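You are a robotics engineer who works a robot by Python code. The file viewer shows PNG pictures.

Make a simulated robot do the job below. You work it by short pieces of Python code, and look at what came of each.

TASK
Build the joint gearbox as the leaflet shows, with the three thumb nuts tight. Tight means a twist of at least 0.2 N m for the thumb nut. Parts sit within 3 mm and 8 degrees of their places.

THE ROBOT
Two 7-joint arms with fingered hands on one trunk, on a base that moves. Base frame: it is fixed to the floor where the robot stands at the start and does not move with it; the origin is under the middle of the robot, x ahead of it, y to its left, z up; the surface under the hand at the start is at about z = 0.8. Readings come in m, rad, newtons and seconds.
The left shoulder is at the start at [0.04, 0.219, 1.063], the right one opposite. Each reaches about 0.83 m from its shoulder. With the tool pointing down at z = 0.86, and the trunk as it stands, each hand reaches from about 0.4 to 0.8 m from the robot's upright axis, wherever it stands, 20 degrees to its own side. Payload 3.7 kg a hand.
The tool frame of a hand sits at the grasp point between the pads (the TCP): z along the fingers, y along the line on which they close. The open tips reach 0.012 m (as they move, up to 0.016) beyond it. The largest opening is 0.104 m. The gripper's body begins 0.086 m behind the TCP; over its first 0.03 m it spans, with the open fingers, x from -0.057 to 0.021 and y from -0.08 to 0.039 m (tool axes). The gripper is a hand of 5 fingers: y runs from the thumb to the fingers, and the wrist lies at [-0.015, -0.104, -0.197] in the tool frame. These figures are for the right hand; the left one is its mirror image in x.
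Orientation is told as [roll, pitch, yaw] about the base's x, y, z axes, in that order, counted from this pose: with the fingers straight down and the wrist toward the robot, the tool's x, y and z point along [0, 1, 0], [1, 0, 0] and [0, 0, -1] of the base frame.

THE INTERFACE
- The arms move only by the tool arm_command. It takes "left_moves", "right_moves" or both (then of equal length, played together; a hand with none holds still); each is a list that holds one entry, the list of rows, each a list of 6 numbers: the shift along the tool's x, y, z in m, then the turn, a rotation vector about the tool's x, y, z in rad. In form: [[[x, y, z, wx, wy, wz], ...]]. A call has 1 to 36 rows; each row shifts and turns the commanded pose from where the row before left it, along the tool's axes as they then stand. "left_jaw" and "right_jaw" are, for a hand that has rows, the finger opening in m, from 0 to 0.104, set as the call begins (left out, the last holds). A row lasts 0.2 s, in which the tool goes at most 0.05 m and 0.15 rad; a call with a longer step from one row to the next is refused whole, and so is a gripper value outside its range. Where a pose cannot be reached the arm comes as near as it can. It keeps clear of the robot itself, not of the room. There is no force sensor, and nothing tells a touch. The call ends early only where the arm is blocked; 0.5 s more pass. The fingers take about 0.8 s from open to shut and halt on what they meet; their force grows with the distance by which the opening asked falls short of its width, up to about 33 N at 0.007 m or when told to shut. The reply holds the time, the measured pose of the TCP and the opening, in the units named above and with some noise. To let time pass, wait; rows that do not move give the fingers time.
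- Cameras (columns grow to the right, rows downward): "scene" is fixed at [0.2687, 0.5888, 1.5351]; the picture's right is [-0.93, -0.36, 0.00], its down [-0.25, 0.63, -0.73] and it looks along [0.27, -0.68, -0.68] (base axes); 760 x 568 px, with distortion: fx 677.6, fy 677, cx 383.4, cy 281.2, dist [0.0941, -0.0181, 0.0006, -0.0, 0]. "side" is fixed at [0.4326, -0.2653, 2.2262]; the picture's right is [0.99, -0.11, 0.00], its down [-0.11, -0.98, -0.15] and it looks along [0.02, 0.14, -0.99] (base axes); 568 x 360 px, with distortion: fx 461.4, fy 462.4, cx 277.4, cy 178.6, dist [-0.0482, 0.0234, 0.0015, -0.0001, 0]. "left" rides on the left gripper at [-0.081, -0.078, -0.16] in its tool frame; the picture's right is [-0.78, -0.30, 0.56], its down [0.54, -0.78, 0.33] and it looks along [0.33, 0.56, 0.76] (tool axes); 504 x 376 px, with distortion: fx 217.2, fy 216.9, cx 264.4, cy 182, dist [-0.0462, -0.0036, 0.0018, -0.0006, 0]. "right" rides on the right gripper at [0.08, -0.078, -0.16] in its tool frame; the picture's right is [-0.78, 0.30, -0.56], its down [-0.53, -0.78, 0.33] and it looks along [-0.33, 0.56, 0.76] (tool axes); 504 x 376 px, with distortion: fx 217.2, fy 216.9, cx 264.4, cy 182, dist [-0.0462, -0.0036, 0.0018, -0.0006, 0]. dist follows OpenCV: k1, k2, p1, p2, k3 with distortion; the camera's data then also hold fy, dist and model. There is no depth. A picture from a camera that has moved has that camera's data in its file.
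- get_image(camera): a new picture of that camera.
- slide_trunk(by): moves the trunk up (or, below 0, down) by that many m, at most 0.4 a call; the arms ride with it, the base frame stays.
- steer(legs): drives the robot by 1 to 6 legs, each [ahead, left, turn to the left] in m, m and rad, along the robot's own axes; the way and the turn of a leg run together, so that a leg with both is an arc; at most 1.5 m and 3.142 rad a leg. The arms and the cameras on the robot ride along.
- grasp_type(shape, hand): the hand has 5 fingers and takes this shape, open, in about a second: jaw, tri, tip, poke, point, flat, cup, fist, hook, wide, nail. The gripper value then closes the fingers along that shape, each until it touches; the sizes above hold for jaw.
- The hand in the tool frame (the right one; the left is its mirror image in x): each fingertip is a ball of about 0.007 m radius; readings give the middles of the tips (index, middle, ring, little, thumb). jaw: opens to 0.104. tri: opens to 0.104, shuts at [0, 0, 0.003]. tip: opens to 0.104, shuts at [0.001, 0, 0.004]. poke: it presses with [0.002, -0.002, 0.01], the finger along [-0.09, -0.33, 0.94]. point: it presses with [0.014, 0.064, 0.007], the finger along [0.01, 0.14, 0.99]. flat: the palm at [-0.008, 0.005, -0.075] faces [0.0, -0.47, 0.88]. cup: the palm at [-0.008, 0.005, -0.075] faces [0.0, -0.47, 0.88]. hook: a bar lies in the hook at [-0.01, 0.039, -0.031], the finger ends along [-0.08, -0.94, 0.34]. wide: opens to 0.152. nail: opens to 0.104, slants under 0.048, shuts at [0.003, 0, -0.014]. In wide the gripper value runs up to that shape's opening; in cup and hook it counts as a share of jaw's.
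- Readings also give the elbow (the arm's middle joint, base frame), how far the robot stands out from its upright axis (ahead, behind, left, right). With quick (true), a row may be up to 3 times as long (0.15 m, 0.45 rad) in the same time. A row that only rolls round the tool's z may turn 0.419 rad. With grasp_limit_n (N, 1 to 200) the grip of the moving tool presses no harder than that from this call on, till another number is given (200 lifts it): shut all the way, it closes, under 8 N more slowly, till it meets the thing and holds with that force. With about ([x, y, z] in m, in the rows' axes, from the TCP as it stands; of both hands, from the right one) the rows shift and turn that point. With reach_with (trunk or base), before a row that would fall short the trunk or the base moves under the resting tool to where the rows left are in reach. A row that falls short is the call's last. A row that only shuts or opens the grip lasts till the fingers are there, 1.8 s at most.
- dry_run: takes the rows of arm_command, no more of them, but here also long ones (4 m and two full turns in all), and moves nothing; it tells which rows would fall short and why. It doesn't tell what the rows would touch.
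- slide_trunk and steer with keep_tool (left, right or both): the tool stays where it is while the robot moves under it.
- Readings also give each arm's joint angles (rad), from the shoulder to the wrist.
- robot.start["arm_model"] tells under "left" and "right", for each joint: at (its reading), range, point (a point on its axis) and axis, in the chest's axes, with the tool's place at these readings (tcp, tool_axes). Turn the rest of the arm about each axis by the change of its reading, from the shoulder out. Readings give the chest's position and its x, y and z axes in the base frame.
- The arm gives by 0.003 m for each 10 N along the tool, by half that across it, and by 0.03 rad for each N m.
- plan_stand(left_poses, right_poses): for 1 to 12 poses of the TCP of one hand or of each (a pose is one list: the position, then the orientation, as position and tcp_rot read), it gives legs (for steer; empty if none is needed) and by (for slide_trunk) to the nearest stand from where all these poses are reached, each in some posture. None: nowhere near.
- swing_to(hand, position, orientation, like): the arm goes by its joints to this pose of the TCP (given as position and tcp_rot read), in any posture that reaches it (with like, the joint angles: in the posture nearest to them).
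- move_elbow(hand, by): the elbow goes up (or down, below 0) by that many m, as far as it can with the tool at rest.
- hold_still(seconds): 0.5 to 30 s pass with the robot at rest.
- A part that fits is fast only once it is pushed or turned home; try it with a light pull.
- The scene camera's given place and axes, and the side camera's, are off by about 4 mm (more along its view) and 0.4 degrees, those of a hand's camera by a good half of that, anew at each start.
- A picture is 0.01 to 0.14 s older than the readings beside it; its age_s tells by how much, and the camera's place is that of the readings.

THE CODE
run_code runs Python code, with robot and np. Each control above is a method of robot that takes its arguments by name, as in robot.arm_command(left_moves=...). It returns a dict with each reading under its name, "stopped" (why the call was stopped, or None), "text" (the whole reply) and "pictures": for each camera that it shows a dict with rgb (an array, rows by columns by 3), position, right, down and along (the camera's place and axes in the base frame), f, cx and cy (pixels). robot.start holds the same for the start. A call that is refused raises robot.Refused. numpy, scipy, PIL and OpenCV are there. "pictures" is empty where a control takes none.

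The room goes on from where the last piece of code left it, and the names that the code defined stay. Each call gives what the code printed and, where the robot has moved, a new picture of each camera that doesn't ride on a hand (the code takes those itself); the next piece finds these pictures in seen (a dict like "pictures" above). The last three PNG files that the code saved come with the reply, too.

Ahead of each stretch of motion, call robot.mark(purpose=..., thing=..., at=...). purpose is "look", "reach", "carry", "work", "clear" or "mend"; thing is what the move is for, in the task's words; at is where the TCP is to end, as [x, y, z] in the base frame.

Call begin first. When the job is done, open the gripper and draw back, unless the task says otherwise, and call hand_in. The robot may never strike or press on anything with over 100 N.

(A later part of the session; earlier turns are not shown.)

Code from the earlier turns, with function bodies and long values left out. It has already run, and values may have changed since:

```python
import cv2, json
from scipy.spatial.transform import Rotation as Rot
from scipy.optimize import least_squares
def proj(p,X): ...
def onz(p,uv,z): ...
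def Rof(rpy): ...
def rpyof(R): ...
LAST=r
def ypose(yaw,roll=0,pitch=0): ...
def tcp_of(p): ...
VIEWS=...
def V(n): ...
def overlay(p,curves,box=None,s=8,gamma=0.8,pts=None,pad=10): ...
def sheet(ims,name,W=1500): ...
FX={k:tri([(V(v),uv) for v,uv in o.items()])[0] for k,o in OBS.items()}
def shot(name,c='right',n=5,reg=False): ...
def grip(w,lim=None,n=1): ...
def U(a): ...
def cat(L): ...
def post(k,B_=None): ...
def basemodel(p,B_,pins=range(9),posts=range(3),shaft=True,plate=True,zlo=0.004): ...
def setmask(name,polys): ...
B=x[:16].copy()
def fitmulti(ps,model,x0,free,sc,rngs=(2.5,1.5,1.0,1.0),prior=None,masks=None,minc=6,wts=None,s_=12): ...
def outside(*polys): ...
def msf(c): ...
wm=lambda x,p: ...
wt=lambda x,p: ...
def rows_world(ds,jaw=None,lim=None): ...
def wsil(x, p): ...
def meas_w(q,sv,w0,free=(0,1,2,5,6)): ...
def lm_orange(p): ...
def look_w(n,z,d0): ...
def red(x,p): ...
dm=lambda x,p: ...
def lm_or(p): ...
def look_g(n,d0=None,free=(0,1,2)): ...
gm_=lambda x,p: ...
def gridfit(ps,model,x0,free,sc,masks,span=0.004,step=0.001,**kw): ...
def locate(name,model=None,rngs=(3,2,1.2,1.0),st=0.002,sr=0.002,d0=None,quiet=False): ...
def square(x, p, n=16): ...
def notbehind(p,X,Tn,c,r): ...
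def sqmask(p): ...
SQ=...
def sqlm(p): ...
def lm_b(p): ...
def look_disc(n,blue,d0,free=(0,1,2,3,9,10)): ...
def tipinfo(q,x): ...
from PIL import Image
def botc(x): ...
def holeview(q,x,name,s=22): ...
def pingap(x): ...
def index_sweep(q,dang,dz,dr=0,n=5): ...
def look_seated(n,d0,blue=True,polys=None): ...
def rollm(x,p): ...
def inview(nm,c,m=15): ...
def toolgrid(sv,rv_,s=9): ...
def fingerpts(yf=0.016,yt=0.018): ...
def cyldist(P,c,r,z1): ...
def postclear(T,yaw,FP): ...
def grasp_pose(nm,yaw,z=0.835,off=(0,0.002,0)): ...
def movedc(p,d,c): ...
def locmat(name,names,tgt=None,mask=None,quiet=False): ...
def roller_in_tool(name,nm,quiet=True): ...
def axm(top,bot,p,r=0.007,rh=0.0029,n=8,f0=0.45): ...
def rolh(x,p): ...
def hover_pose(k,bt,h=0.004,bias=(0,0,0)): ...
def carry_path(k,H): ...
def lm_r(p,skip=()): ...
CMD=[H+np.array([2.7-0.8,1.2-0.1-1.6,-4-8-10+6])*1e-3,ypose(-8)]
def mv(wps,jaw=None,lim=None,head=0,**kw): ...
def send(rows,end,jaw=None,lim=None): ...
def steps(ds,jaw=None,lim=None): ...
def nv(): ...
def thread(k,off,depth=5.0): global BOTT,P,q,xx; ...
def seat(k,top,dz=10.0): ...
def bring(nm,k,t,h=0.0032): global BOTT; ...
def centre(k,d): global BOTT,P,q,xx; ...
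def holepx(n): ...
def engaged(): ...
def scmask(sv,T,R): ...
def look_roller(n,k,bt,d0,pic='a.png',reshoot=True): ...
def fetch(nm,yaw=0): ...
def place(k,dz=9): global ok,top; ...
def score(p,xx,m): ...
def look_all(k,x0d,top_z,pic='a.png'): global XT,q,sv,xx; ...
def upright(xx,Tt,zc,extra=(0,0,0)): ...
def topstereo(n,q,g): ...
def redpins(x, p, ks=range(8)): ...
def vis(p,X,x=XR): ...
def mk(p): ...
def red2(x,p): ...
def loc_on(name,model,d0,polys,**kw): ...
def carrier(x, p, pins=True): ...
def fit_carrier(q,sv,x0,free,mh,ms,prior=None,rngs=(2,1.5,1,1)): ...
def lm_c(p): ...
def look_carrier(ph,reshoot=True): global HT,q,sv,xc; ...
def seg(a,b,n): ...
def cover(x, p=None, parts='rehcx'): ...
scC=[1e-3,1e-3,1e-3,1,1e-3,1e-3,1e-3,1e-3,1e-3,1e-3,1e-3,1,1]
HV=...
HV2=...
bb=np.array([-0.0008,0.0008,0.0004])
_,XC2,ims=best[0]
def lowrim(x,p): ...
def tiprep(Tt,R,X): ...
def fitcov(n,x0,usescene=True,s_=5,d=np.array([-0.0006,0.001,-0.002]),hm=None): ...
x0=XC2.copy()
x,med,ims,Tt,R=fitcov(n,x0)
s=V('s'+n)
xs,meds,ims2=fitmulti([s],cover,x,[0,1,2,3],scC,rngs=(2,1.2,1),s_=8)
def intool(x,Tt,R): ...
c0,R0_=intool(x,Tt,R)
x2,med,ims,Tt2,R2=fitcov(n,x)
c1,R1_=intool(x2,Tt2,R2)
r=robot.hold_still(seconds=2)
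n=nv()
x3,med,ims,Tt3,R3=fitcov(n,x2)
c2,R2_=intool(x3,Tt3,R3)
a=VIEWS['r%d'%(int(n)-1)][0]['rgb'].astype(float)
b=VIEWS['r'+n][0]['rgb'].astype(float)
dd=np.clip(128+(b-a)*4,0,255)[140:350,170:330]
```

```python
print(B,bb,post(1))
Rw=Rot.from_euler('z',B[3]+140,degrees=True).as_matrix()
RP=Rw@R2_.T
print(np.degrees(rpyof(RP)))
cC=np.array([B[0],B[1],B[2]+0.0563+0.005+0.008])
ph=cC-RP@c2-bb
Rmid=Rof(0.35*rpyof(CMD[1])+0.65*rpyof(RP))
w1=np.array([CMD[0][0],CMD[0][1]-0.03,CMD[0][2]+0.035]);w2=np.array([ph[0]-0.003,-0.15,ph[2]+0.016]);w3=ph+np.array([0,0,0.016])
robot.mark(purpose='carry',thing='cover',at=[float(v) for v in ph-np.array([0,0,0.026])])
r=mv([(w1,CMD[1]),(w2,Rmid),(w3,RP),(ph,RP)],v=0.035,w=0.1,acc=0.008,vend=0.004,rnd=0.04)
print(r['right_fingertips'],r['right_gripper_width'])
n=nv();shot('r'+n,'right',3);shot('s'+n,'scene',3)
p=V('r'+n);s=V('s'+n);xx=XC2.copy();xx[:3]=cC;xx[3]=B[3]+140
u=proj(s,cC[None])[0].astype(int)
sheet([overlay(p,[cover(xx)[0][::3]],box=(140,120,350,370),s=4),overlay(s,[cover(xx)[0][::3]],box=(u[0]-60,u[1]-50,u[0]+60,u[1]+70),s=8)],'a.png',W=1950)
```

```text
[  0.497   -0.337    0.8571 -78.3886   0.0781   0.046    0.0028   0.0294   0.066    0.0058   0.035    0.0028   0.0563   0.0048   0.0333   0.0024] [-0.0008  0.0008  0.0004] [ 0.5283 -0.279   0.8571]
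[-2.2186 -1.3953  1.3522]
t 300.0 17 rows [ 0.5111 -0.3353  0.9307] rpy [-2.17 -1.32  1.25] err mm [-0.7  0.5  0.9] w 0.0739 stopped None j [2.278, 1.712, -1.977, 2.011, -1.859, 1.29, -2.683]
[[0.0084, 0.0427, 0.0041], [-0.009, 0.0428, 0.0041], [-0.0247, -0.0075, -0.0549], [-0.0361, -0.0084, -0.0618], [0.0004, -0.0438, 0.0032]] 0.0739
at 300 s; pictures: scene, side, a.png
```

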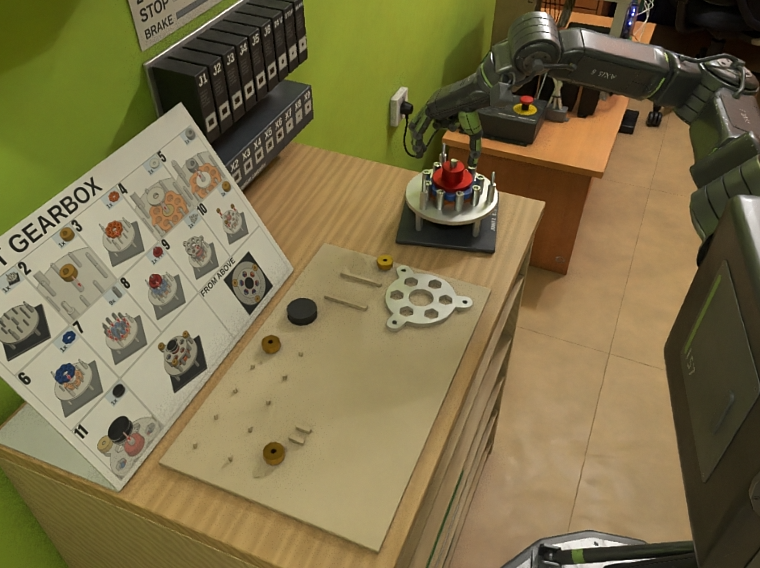

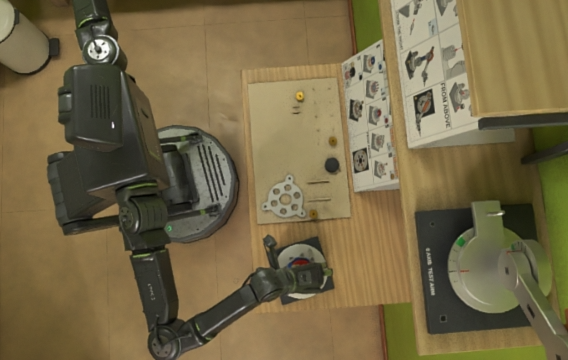

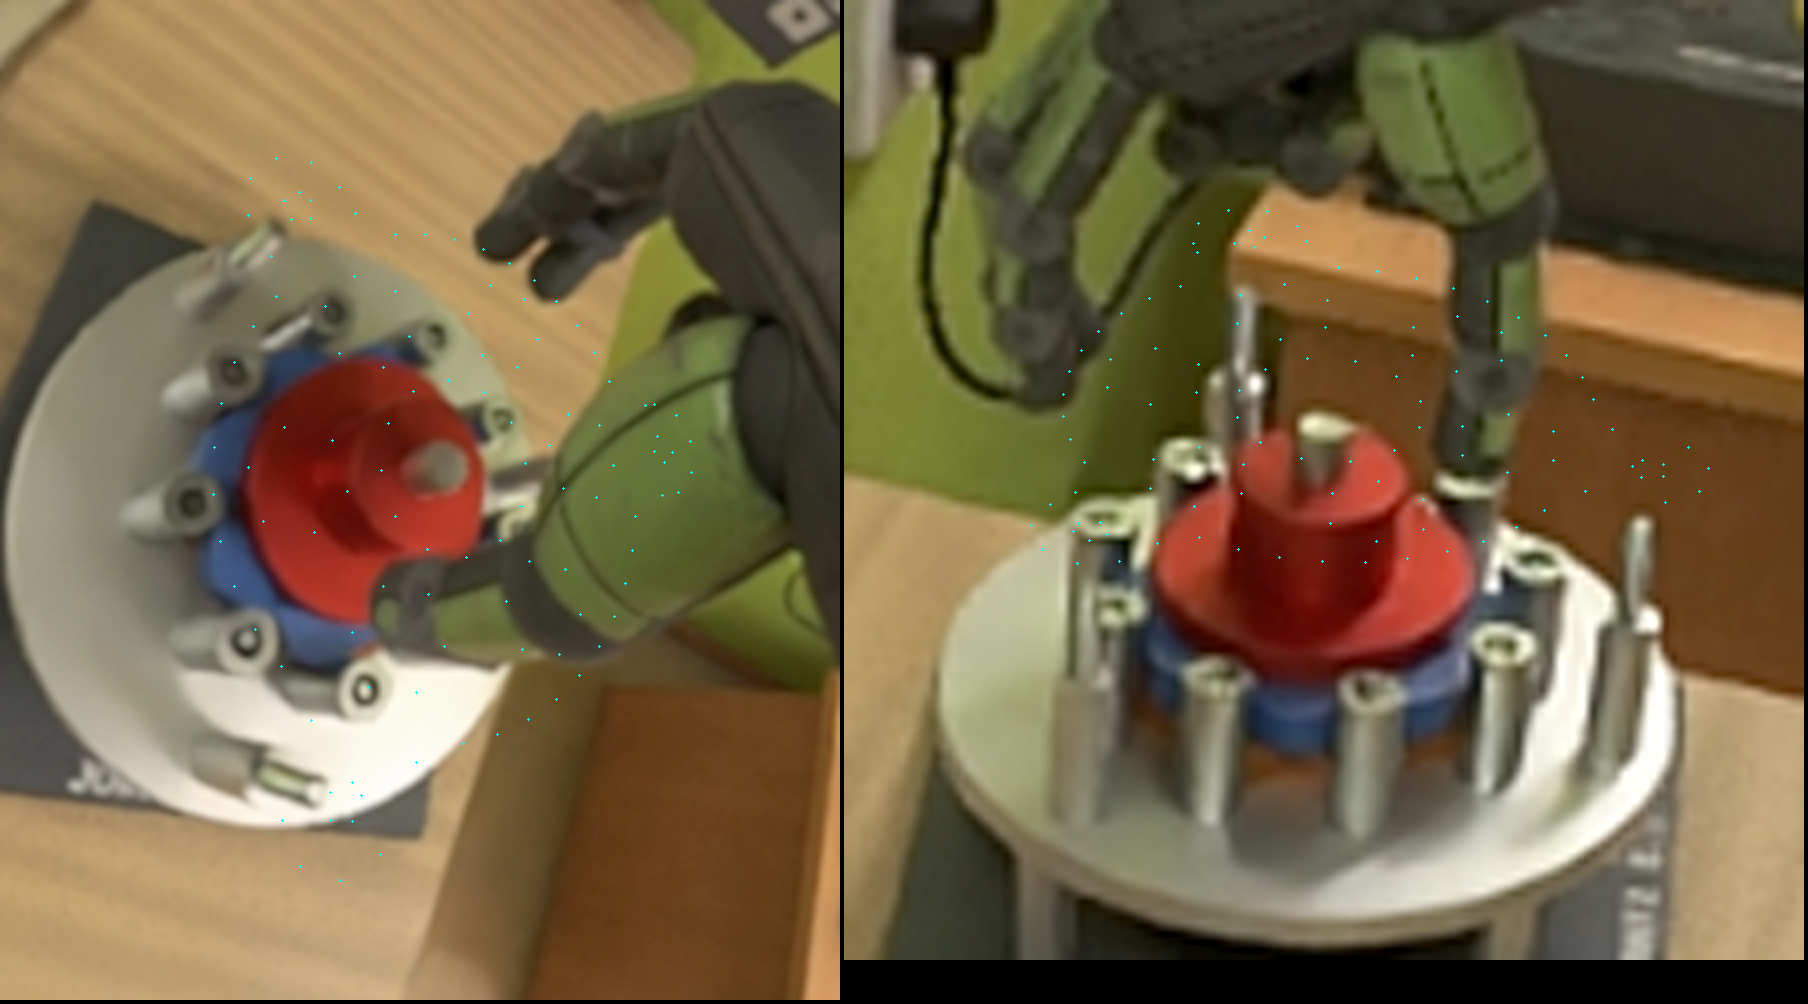

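```python
shot('r'+n,'right',6);shot('s'+n,'scene',8);shot('t'+n,'side',8)
NB=n
s=V('s'+n);t=V('t'+n);p=V('r'+n)
a=cv2.resize(s['rgb'][225:365,275:505],None,fx=8,fy=8,interpolation=cv2.INTER_CUBIC);Image.fromarray(a.astype(np.uint8)).save('a.png')
a=cv2.resize(t['rgb'][140:260,235:365],None,fx=10,fy=10,interpolation=cv2.INTER_CUBIC);Image.fromarray(a.astype(np.uint8)).save('b.png')
Image.fromarray(cv2.resize(p['rgb'],None,fx=3,fy=3,interpolation=cv2.INTER_CUBIC).astype(np.uint8)).save('c.png')
print(FX)
```

```text
{'rA2': array([0.6543, 0.1775, 0.8381]), 'rA3': array([0.6529, 0.1323, 0.8382]), 'rA4': array([0.6513, 0.0871, 0.8382]), 'rB1': array([0.6055, 0.224 , 0.838 ]), 'rB3': array([0.6027, 0.1338, 0.8382]), 'rB4': array([0.6013, 0.0886, 0.8382]), 'rB5': array([0.5998, 0.0436, 0.8381]), 'nut1': array([0.5575, 0.2024, 0.8201]), 'nut2': array([0.6442, 0.0463, 0.8201]), 'nut3': array([ 0.5558, -0.1742,  0.8201]), 'eccG': array([ 0.6467, -0.1067,  0.817 ]), 'cv1': array([0.497 , 0.1218, 0.8141]), 'cv2': array([0.5501, 0.0201, 0.8142]), 'rA1': array([0.6559, 0.2225, 0.8381]), 'rB2': array([0.6043, 0.1789, 0.838 ]), 'cv3': array([0.4351, 0.0251, 0.8142]), 'wash': array([ 0.4542, -0.0334,  0.8106]), 'cvC': array([0.4939, 0.0555, 0.8141]), 'orC': array([0.451 , 0.2078, 0.8163]), 'blC': array([ 0.4649, -0.143 ,  0.8164]), 'cap': array([ 0.633, -0.026,  0.822])}
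at 300 s; pictures: a.png, b.png, c.png
```

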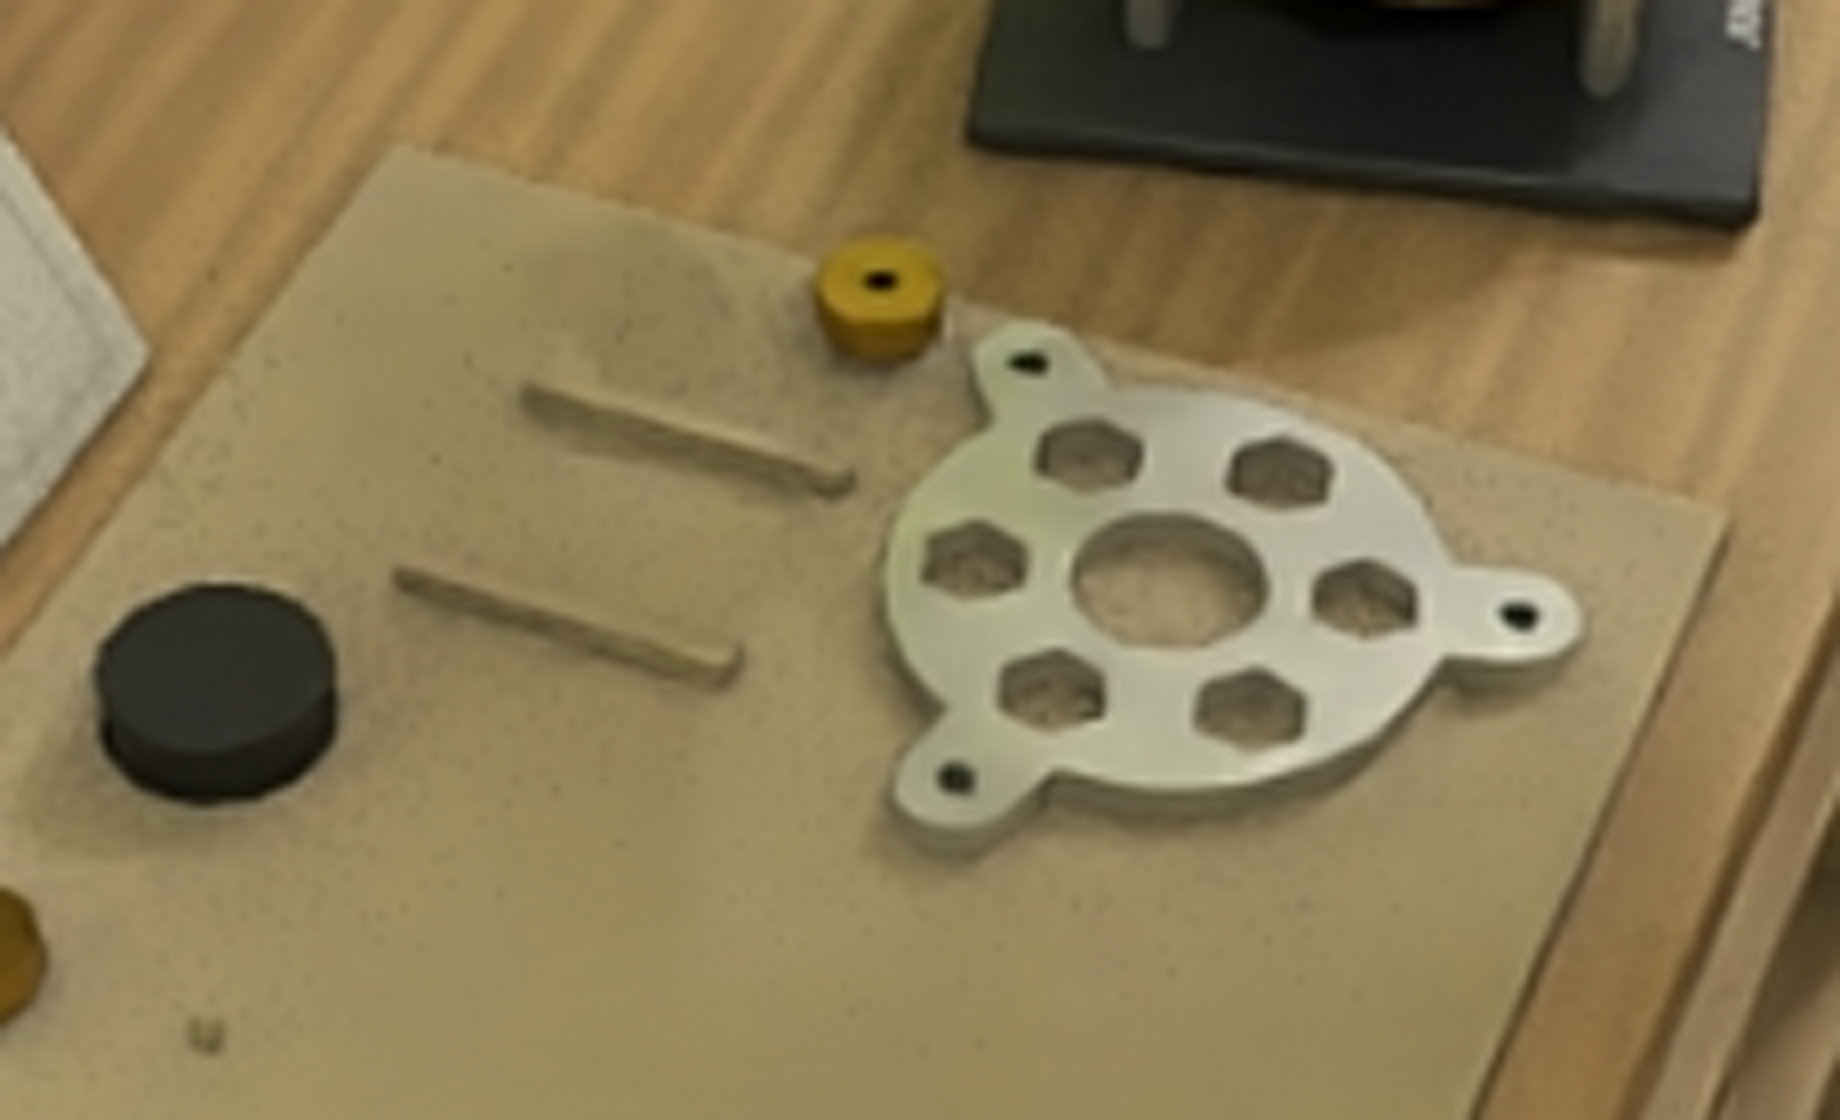

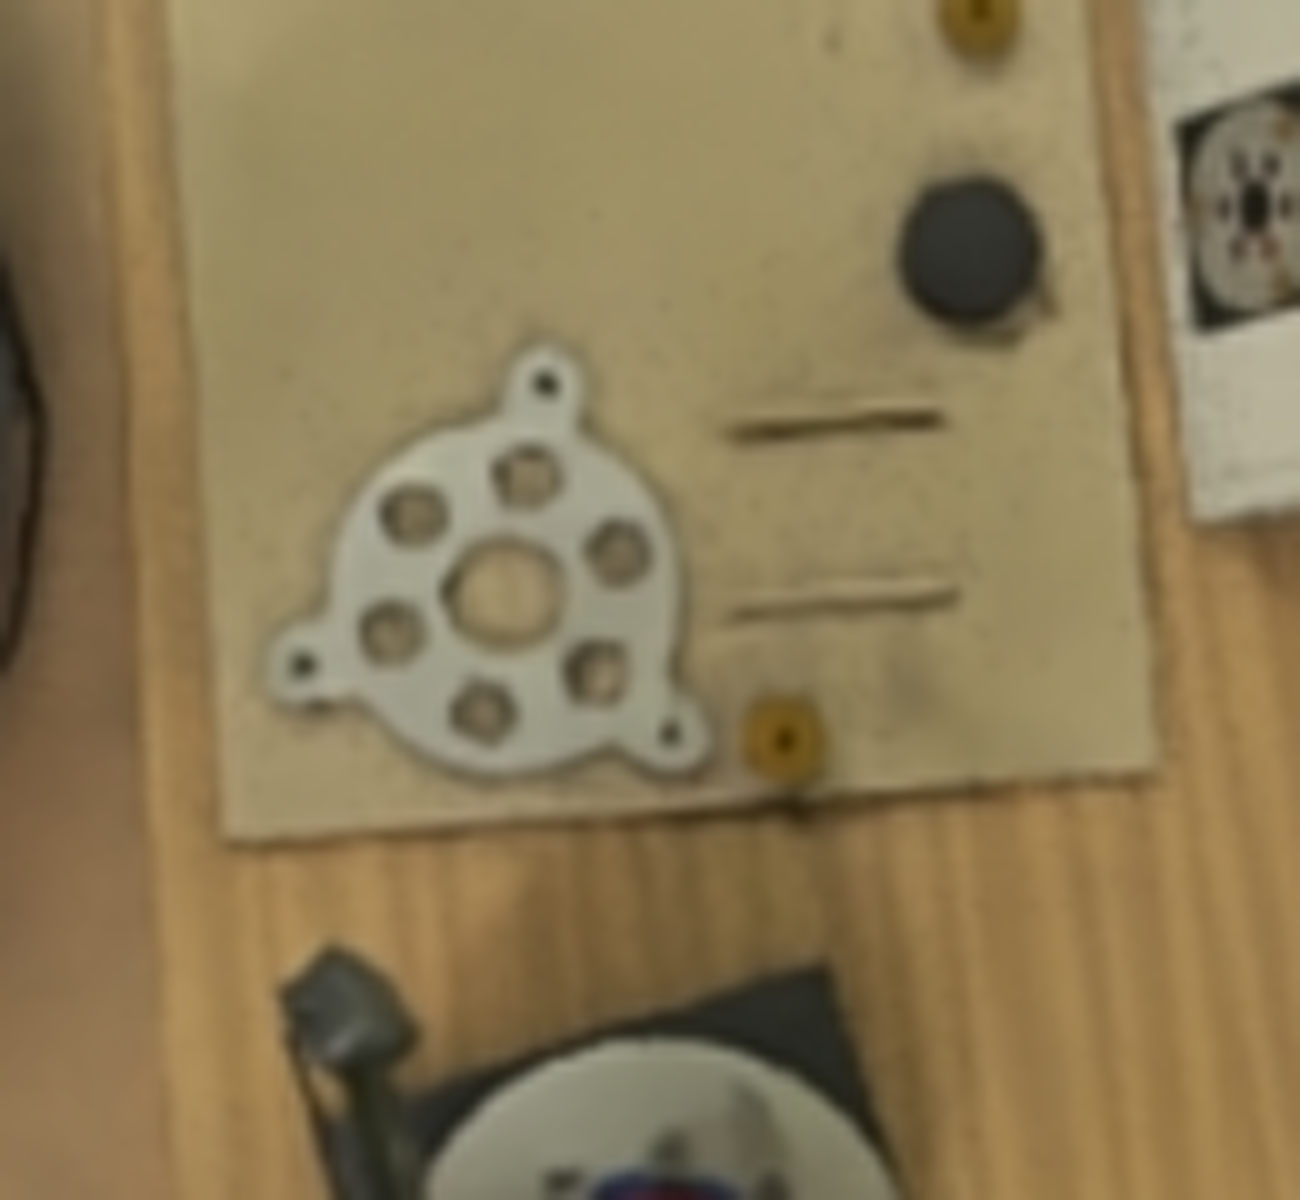

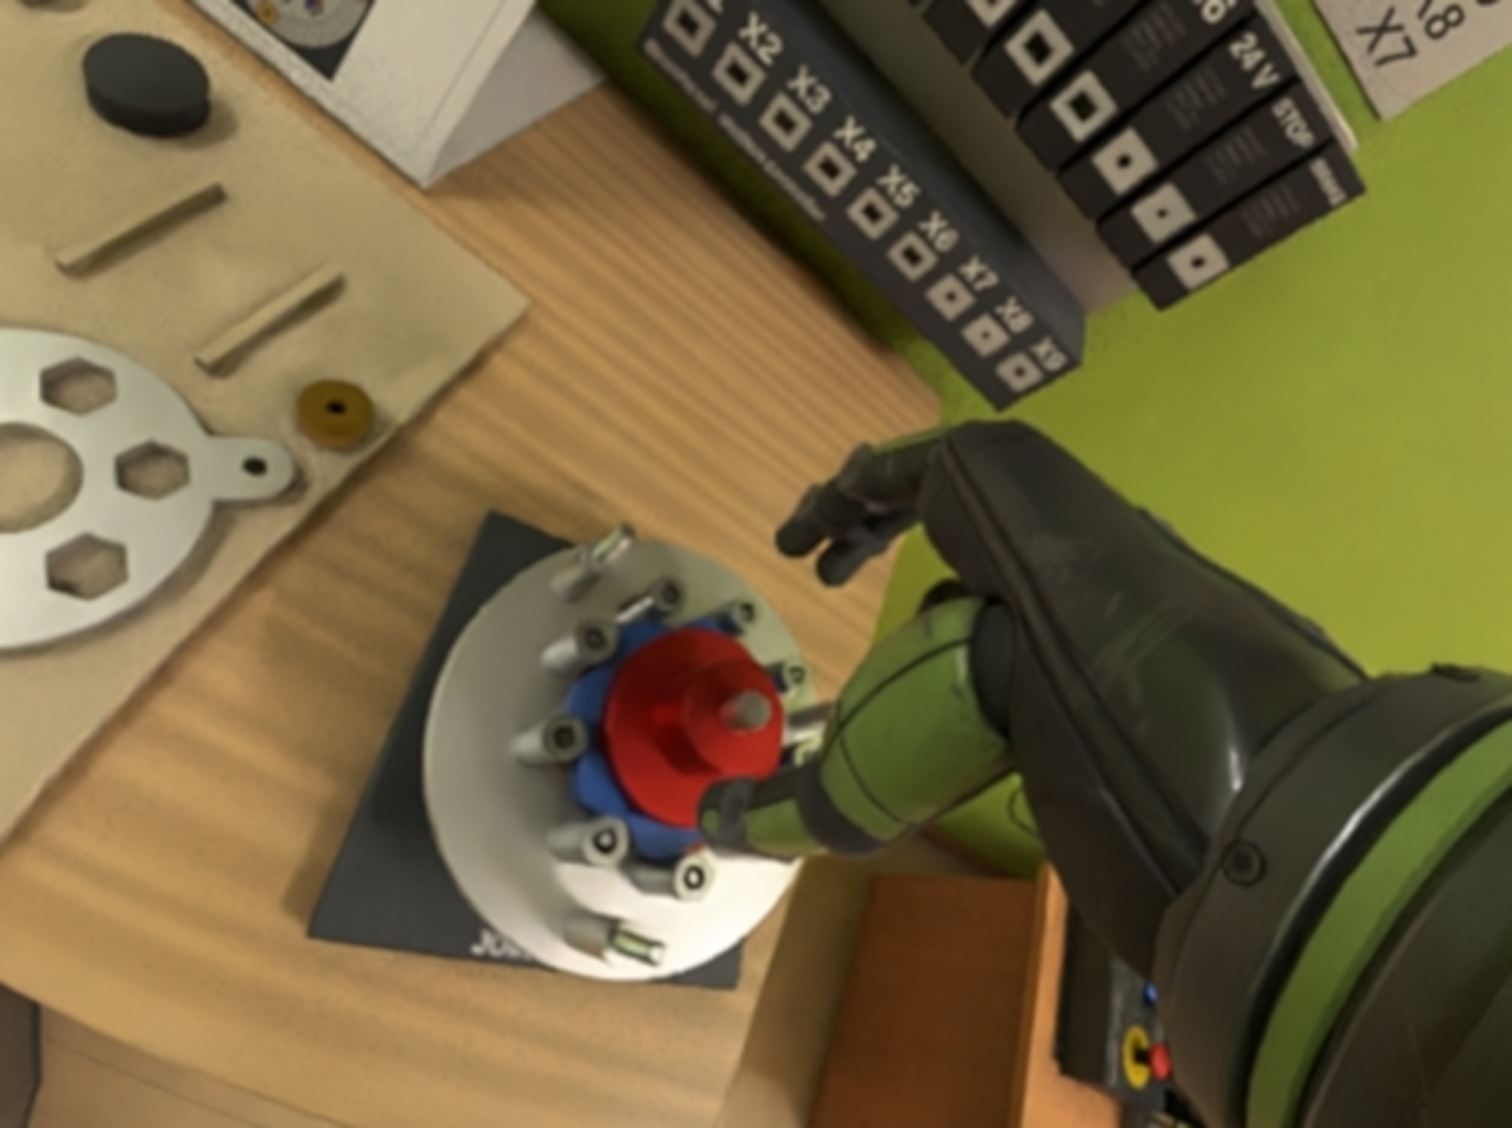

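```python
VIEWS['r'+NB][0]['_c']={}
setmask('r'+NB,[HV2])
q=locate('r'+NB,lambda p:cat([basemodel(p,B,pins=[],shaft=False,zlo=0.012),sqlm(p)]),d0=bb)
T,R=tcp_of(VIEWS['r'+NB][0]);print('bias',np.round((T+q['d'][:3]-CMD[0])*1e3,1))
def sp(u,v): return np.array([275+(u+.5)/8-.5,225+(v+.5)/8-.5])
def hp(u,v): return np.array([(u+.5)/3-.5,(v+.5)/3-.5])
def tri2(pa,ua,pb,ub):
    f=lambda X:np.r_[proj(pa,X[None])[0]-ua,proj(pb,X[None])[0]-ub]
    s_=least_squares(f,np.array([.5,-.1,.81]));return s_.x,np.round(s_.fun,1)
for nm,a_,b_ in [('rail1 near top',(722,660),(62,260)),('rail1 far top',(400,570),(218,185)),('rail2 near',(838,472),(200,357)),('rail2 far',(535,385),(338,273)),('nut3',(880,280),(336,407)),('ear',(1028,362),(254,466)),('mat corner',(400,145),(531,301))]:
    print(nm,tri2(s,sp(*a_),q,hp(*b_)))
K=onz(s,sp(1728,513)[None],0.8058);K2=onz(s,sp(1475,1100)[None],0.8058);K3=onz(s,sp(400,145)[None],0.8058);print(K,K2,K3)
e=[onz(s,sp(*a)[None],0.8138) for a in [(955,778),(1518,615),(1028,362)]];c=np.mean(e,0);print(c,[np.degrees(np.arctan2(*(k-c)[1::-1])) for k in e])
x0=XC2.copy();x0[:2]=c[:2];x0[3]=np.degrees(np.arctan2(*(e[0]-c)[1::-1]))
XC3,med,ims=fitmulti([s,q],cover,x0,[0,1,2,3],scC,rngs=(2,1.5,1,1),s_=7,masks=[None,lambda uv:uv[:,0]>3]);print(np.round(XC3,4),med)
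sheet(ims+[q['fitimg'](4)],'a.png',W=1950)
print(SQ)
```

```text
r138 shift mm [-0.06  0.47 -0.36] turn deg [ 0.05 -0.04  0.03] med 0.18 n 191
bias [-0.7  1.   0.5]
rail1 near top (array([ 0.548 , -0.0714,  0.8118]), array([ 0.2,  0.2,  0.1, -0.2]))
rail1 far top (array([ 0.6162, -0.075 ,  0.8081]), array([ 0.2,  0.2,  0.2, -0.2]))
rail2 near (array([ 0.5461, -0.1268,  0.8123]), array([ 0.2,  0.1,  0.1, -0.1]))
rail2 far (array([ 0.6134, -0.1316,  0.8098]), array([-0.3, -0.3, -0.2,  0.3]))
nut3 (array([ 0.5554, -0.1736,  0.8209]), array([ 0.1,  0. ,  0. , -0. ]))
ear (array([ 0.5213, -0.1675,  0.8148]), array([ 0.3,  0.2,  0.1, -0.2]))
mat corner (array([ 0.6712, -0.1935,  0.8062]), array([-0.3, -0.4, -0.3,  0.3]))
[ 0.3831 -0.185   0.8058] [ 0.3875 -0.0245  0.8058] [ 0.6706 -0.1933  0.8058]
[ 0.4768 -0.1203  0.8138] [np.float64(72.75885257190386), np.float64(-167.15188279751848), np.float64(-46.880028304847905)]
[ 0.4761 -0.1194  0.8146 72.9352  0.0541  0.0663  0.0118  0.0035  0.019   0.0372  0.0101  0.      0.    ] 0.15158181934042603
[  0.4972  -0.3374   0.8073 -78.4871   0.083    0.8012]
at 300 s; pictures: a.png
```

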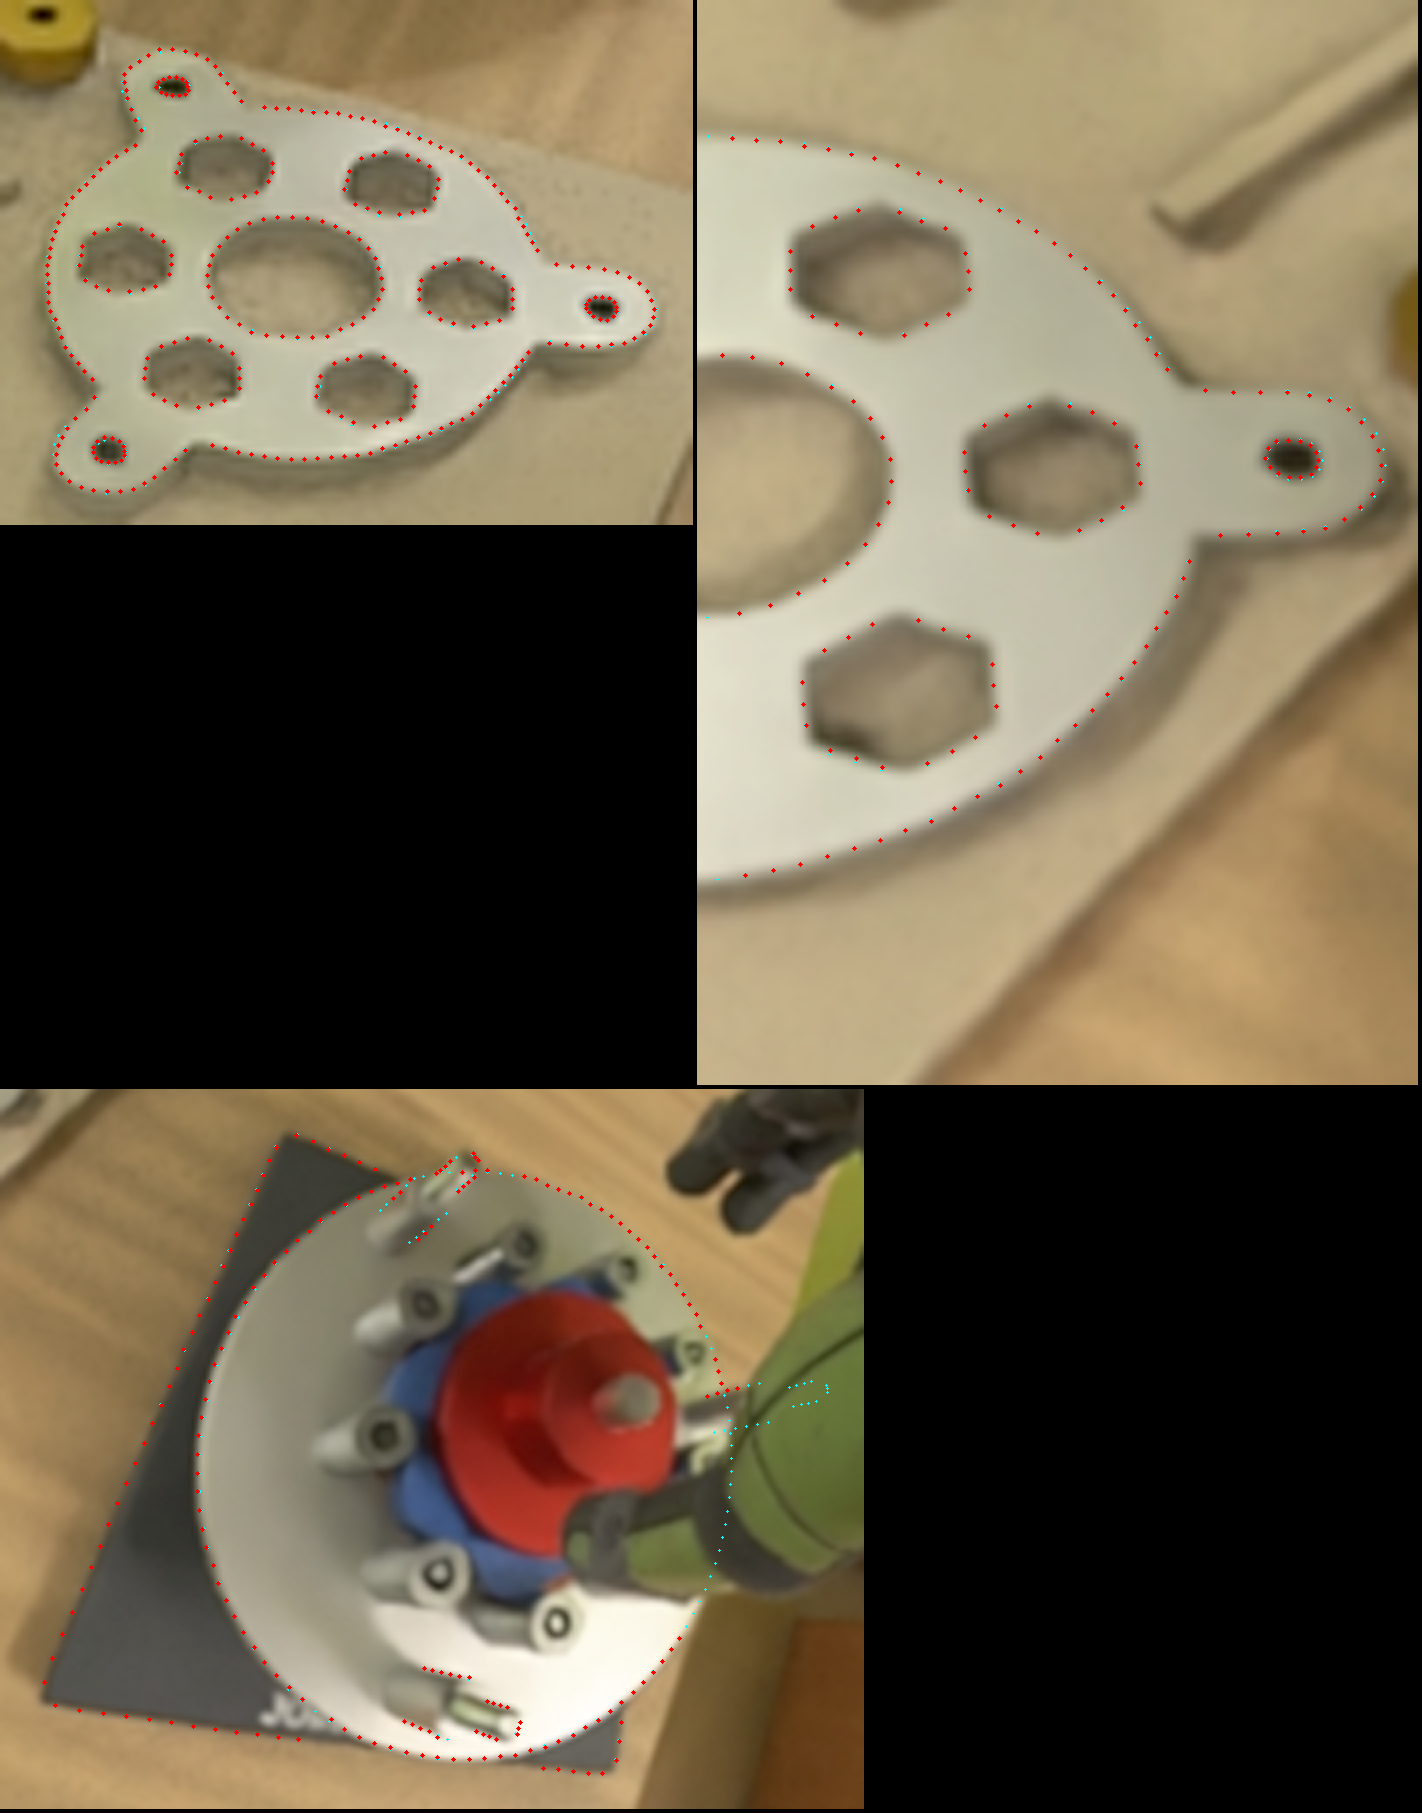

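```python
q['_az']=0;s['_az']=0
xr0=np.array([B[0],B[1],B[2]+0.054,0,0,0])
xr,med,ims=fitmulti([s,q],lambda x,p:carrier(x,p,False),xr0,[0,1,2,4,5],[.001,.001,.001,1,1,1],rngs=(2,1.5,1,1),s_=10,masks=[None,outside(HV2)],minc=5)
print('carrier',np.round((xr[:3]-B[:3])*1e3,1),xr[4:],med);sheet(ims,'b.png')
XC3[2]=0.8142
YC=XC3[3]-60
RC=ypose(YC)@Rot.from_rotvec([np.radians(-1.1),0,0]).as_matrix()
bm=np.array([-0.0007,0.001,-0.0005])
ph=XC3[:3]-RC@np.array([0,-0.0138,0.0155])-bm
robot.mark(purpose='mend',thing='cover',at=[float(v) for v in ph-np.array([0,0,0.014])])
r=mv([(CMD[0]+np.array([0,0,0.022]),CMD[1]),(np.array([ph[0]+0.005,-0.19,0.945]),RC),(ph+np.array([0,0,0.04]),RC),(ph,RC)],jaw=0.086,vend=0.006,rnd=0.04)
print(r['right_fingertips'],r['right_gripper_width'])
n=nv();shot('r'+n,'right',5);shot('s'+n,'scene',5)
q,Tt,R,img=loc_on('r'+n,lambda p:cover(XC3,p),np.zeros(3),[HV],s=5)
tiprep(Tt,R,XC3)
tips=np.array(LAST['right_fingertips']);print('thumb-hex (tool)',np.round(R.T@(Tt+R@tips[4]-XC3[:3]-XC3[9]*U(XC3[3]+120))*1e3,1))
sheet([img],'a.png')
```

```text
carrier [ 1.  -0.1 53.4] [-0.4166  0.3708] 0.2830634060198812
t 302.9 9 rows [ 0.4887 -0.1168  0.8305] rpy [-0.05 -1.31 12.85] err mm [-1.2  0.6  0. ] w 0.0882 stopped None j [1.95, 1.243, -2.138, 2.323, -2.276, 1.04, -1.888]
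[[0.0085, 0.05, 0.0042], [-0.009, 0.0508, 0.0038], [-0.0247, -0.0075, -0.0549], [-0.0361, -0.0084, -0.0618], [0.0002, -0.0507, 0.0029]] 0.0882
r139 shift [-0.7  0.8 -1. ] bias [-1.9  1.3 -1. ] n 195 med 0.25
cover in tool [ -0.6 -12.8  15. ] rpy [-0.05 -1.31 12.85] [ 0.4881 -0.116   0.8295]
0 [58.9 22.8 12.2] r 63.2
1 [63.6  5.9 12.7] r 63.9
4 [-37.4  -7.7  11.2] r 38.2
thumb-hex (tool) [  0.9  -0.7 -11.3]
at 303 s; pictures: scene, side, b.png, a.png
```

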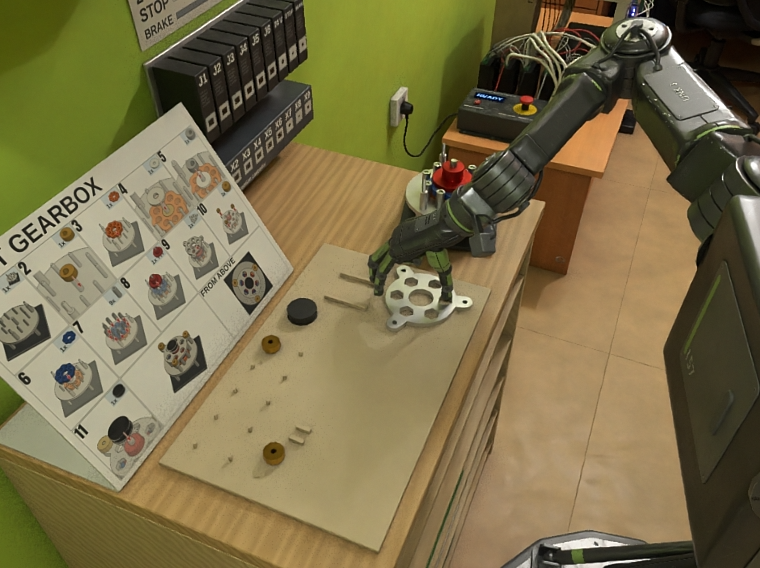

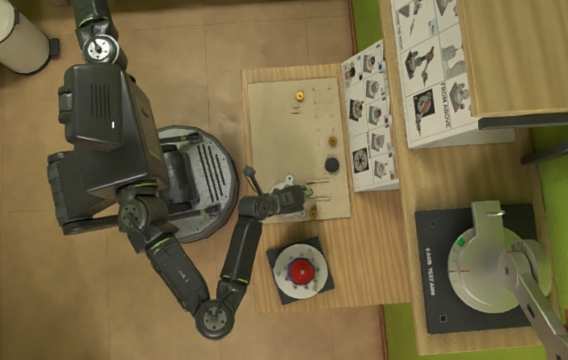

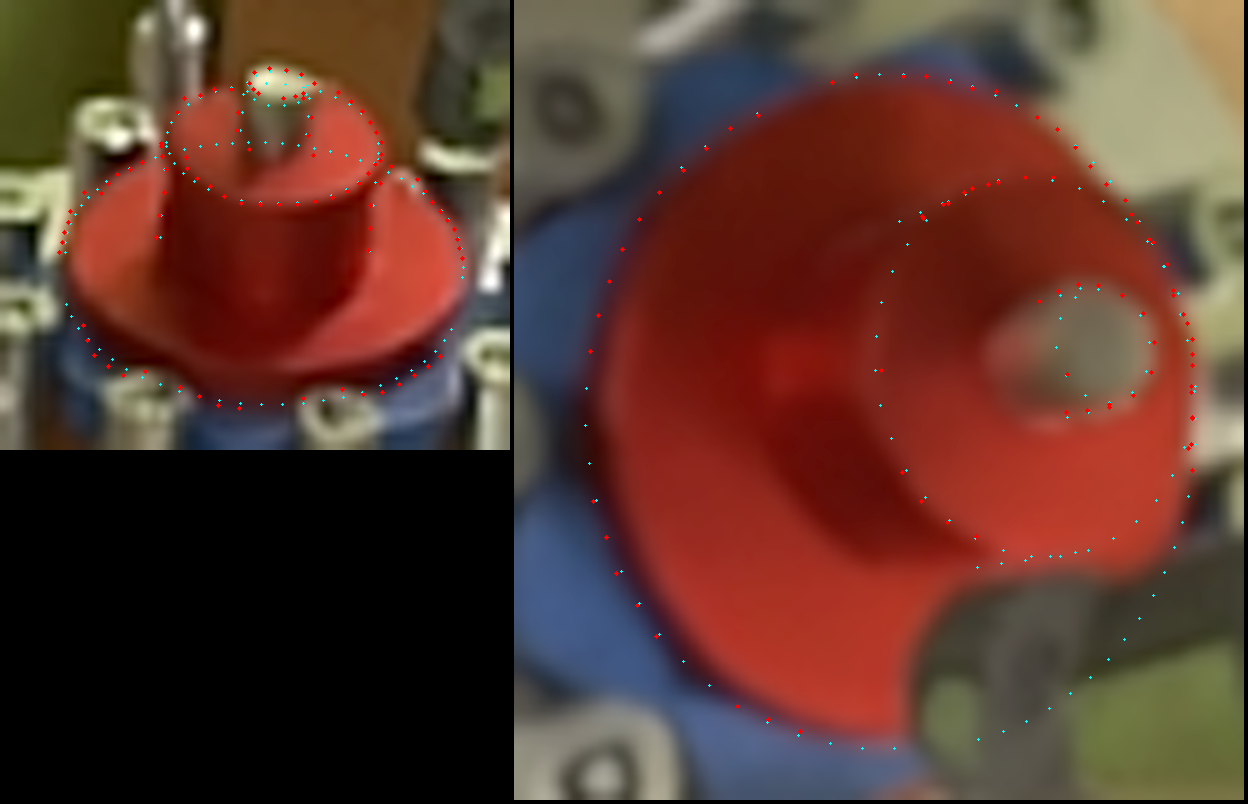

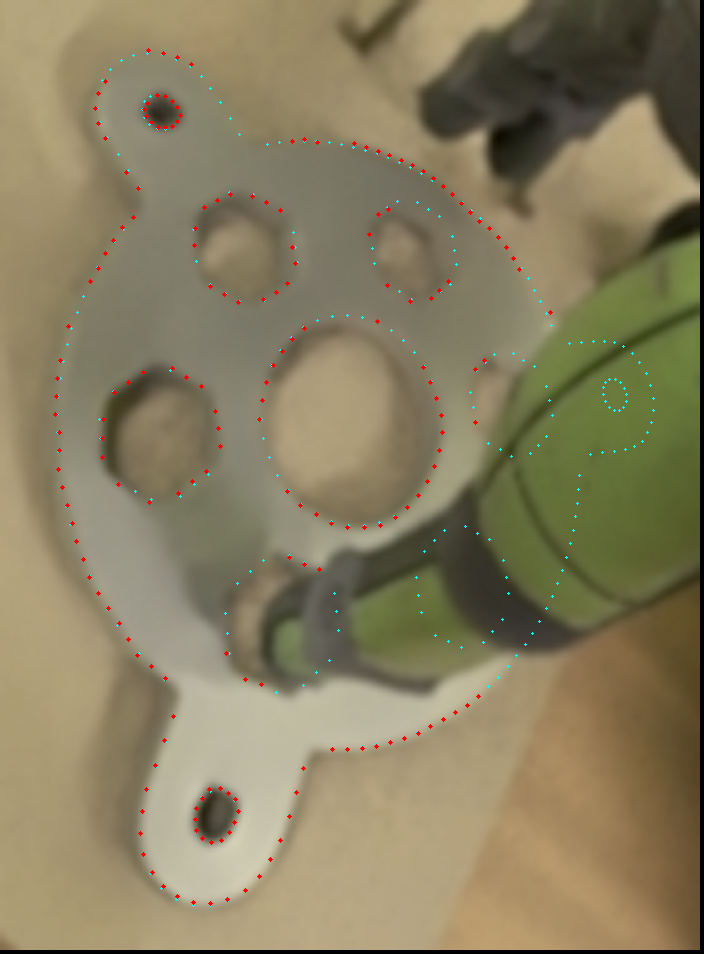

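```python
RC=ypose(YC)@Rot.from_rotvec([np.radians(-0.75),0,0]).as_matrix()
p1=CMD[0]+RC@np.array([-0.0005,0.0006,0])+np.array([0,0,-0.004]); p2=p1+np.array([0,0,-0.0135])
r=mv([(p1,RC),(p2,RC)],v=0.005,acc=0.004,vend=0.002,rnd=0.001)
r=grip(0.072,24)
print(r['right_fingertips'],r['right_gripper_width'])
n=nv();shot('r'+n,'right',3);shot('s'+n,'scene',3)
q,Tt,R,img=loc_on('r'+n,lambda p:cover(XC3,p),np.array([-0.0005,0.001,-0.001]),[HV2],s=5)
tiprep(Tt,R,XC3)
s=V('s'+n);u=proj(s,XC3[None,:3])[0].astype(int)
sheet([img,overlay(s,[cover(XC3)[0][::3]],box=(u[0]-70,u[1]-60,u[0]+65,u[1]+55),s=8)],'a.png',W=1950)
def covdist(c,ph,pt):
    v=np.array(pt[:2])-c[:2];d=np.linalg.norm(v)-0.0541
    for j in range(3):
        a=U(ph+120*j)[:2];t=np.clip(v@a,0,0.0663);d=min(d,np.linalg.norm(v-t*a)-0.0118)
    return d
HOP=[((0.4761,-0.1194),YC),((0.495,-0.097),YC),((0.535,-0.094),10),((0.560,-0.099),1.5)]
for (a,ya),(b,yb) in zip(HOP[:-1],HOP[1:]):
    print([ (round((covdist(np.array(a)*(1-t)+np.array(b)*t,60+ya*(1-t)+yb*t,FX['nut3'])-0.0135)*1e3),round((covdist(np.array(a)*(1-t)+np.array(b)*t,60+ya*(1-t)+yb*t,FX['cap'])-0.0225)*1e3)) for t in np.linspace(0,1,6)])
```

```text
t 304.2 5 rows [ 0.49   -0.1173  0.8181] rpy [-0.22 -0.9  12.75] err mm [-0.6  0.4  5.1] w 0.0867 stopped None j [1.911, 1.234, -2.147, 2.302, -2.311, 1.019, -1.876]
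t 304.9 0 rows [ 0.4897 -0.1169  0.8182] rpy [-0.22 -0.91 12.79] err mm None w 0.0791 stopped None j [1.911, 1.232, -2.145, 2.302, -2.311, 1.019, -1.874]
[[0.0082, 0.0436, 0.0041], [-0.0086, 0.0455, 0.0039], [-0.0256, -0.0065, -0.0563], [-0.0361, -0.0084, -0.0618], [-0.0011, -0.0511, 0.0025]] 0.0791
r140 shift [ 0.3  0.3 -1.6] bias [-0.6  1.1  3.6] n 161 med 0.26
cover in tool [  0.4 -14.2   2.1] rpy [-0.22 -0.91 12.79] [ 0.49   -0.1167  0.8166]
0 [54.7 20.4 -1.1] r 58.3
1 [60.2  4.4 -0.8] r 60.4
4 [-35.6  -9.7  -1. ] r 36.9
[(10, 106), (7, 100), (6, 95), (5, 89), (6, 84), (7, 79)]
[(7, 79), (5, 71), (4, 64), (5, 57), (7, 50), (11, 41)]
[(11, 41), (12, 35), (11, 28), (10, 22), (9, 15), (8, 10)]
at 305 s; pictures: scene, side, a.png
```

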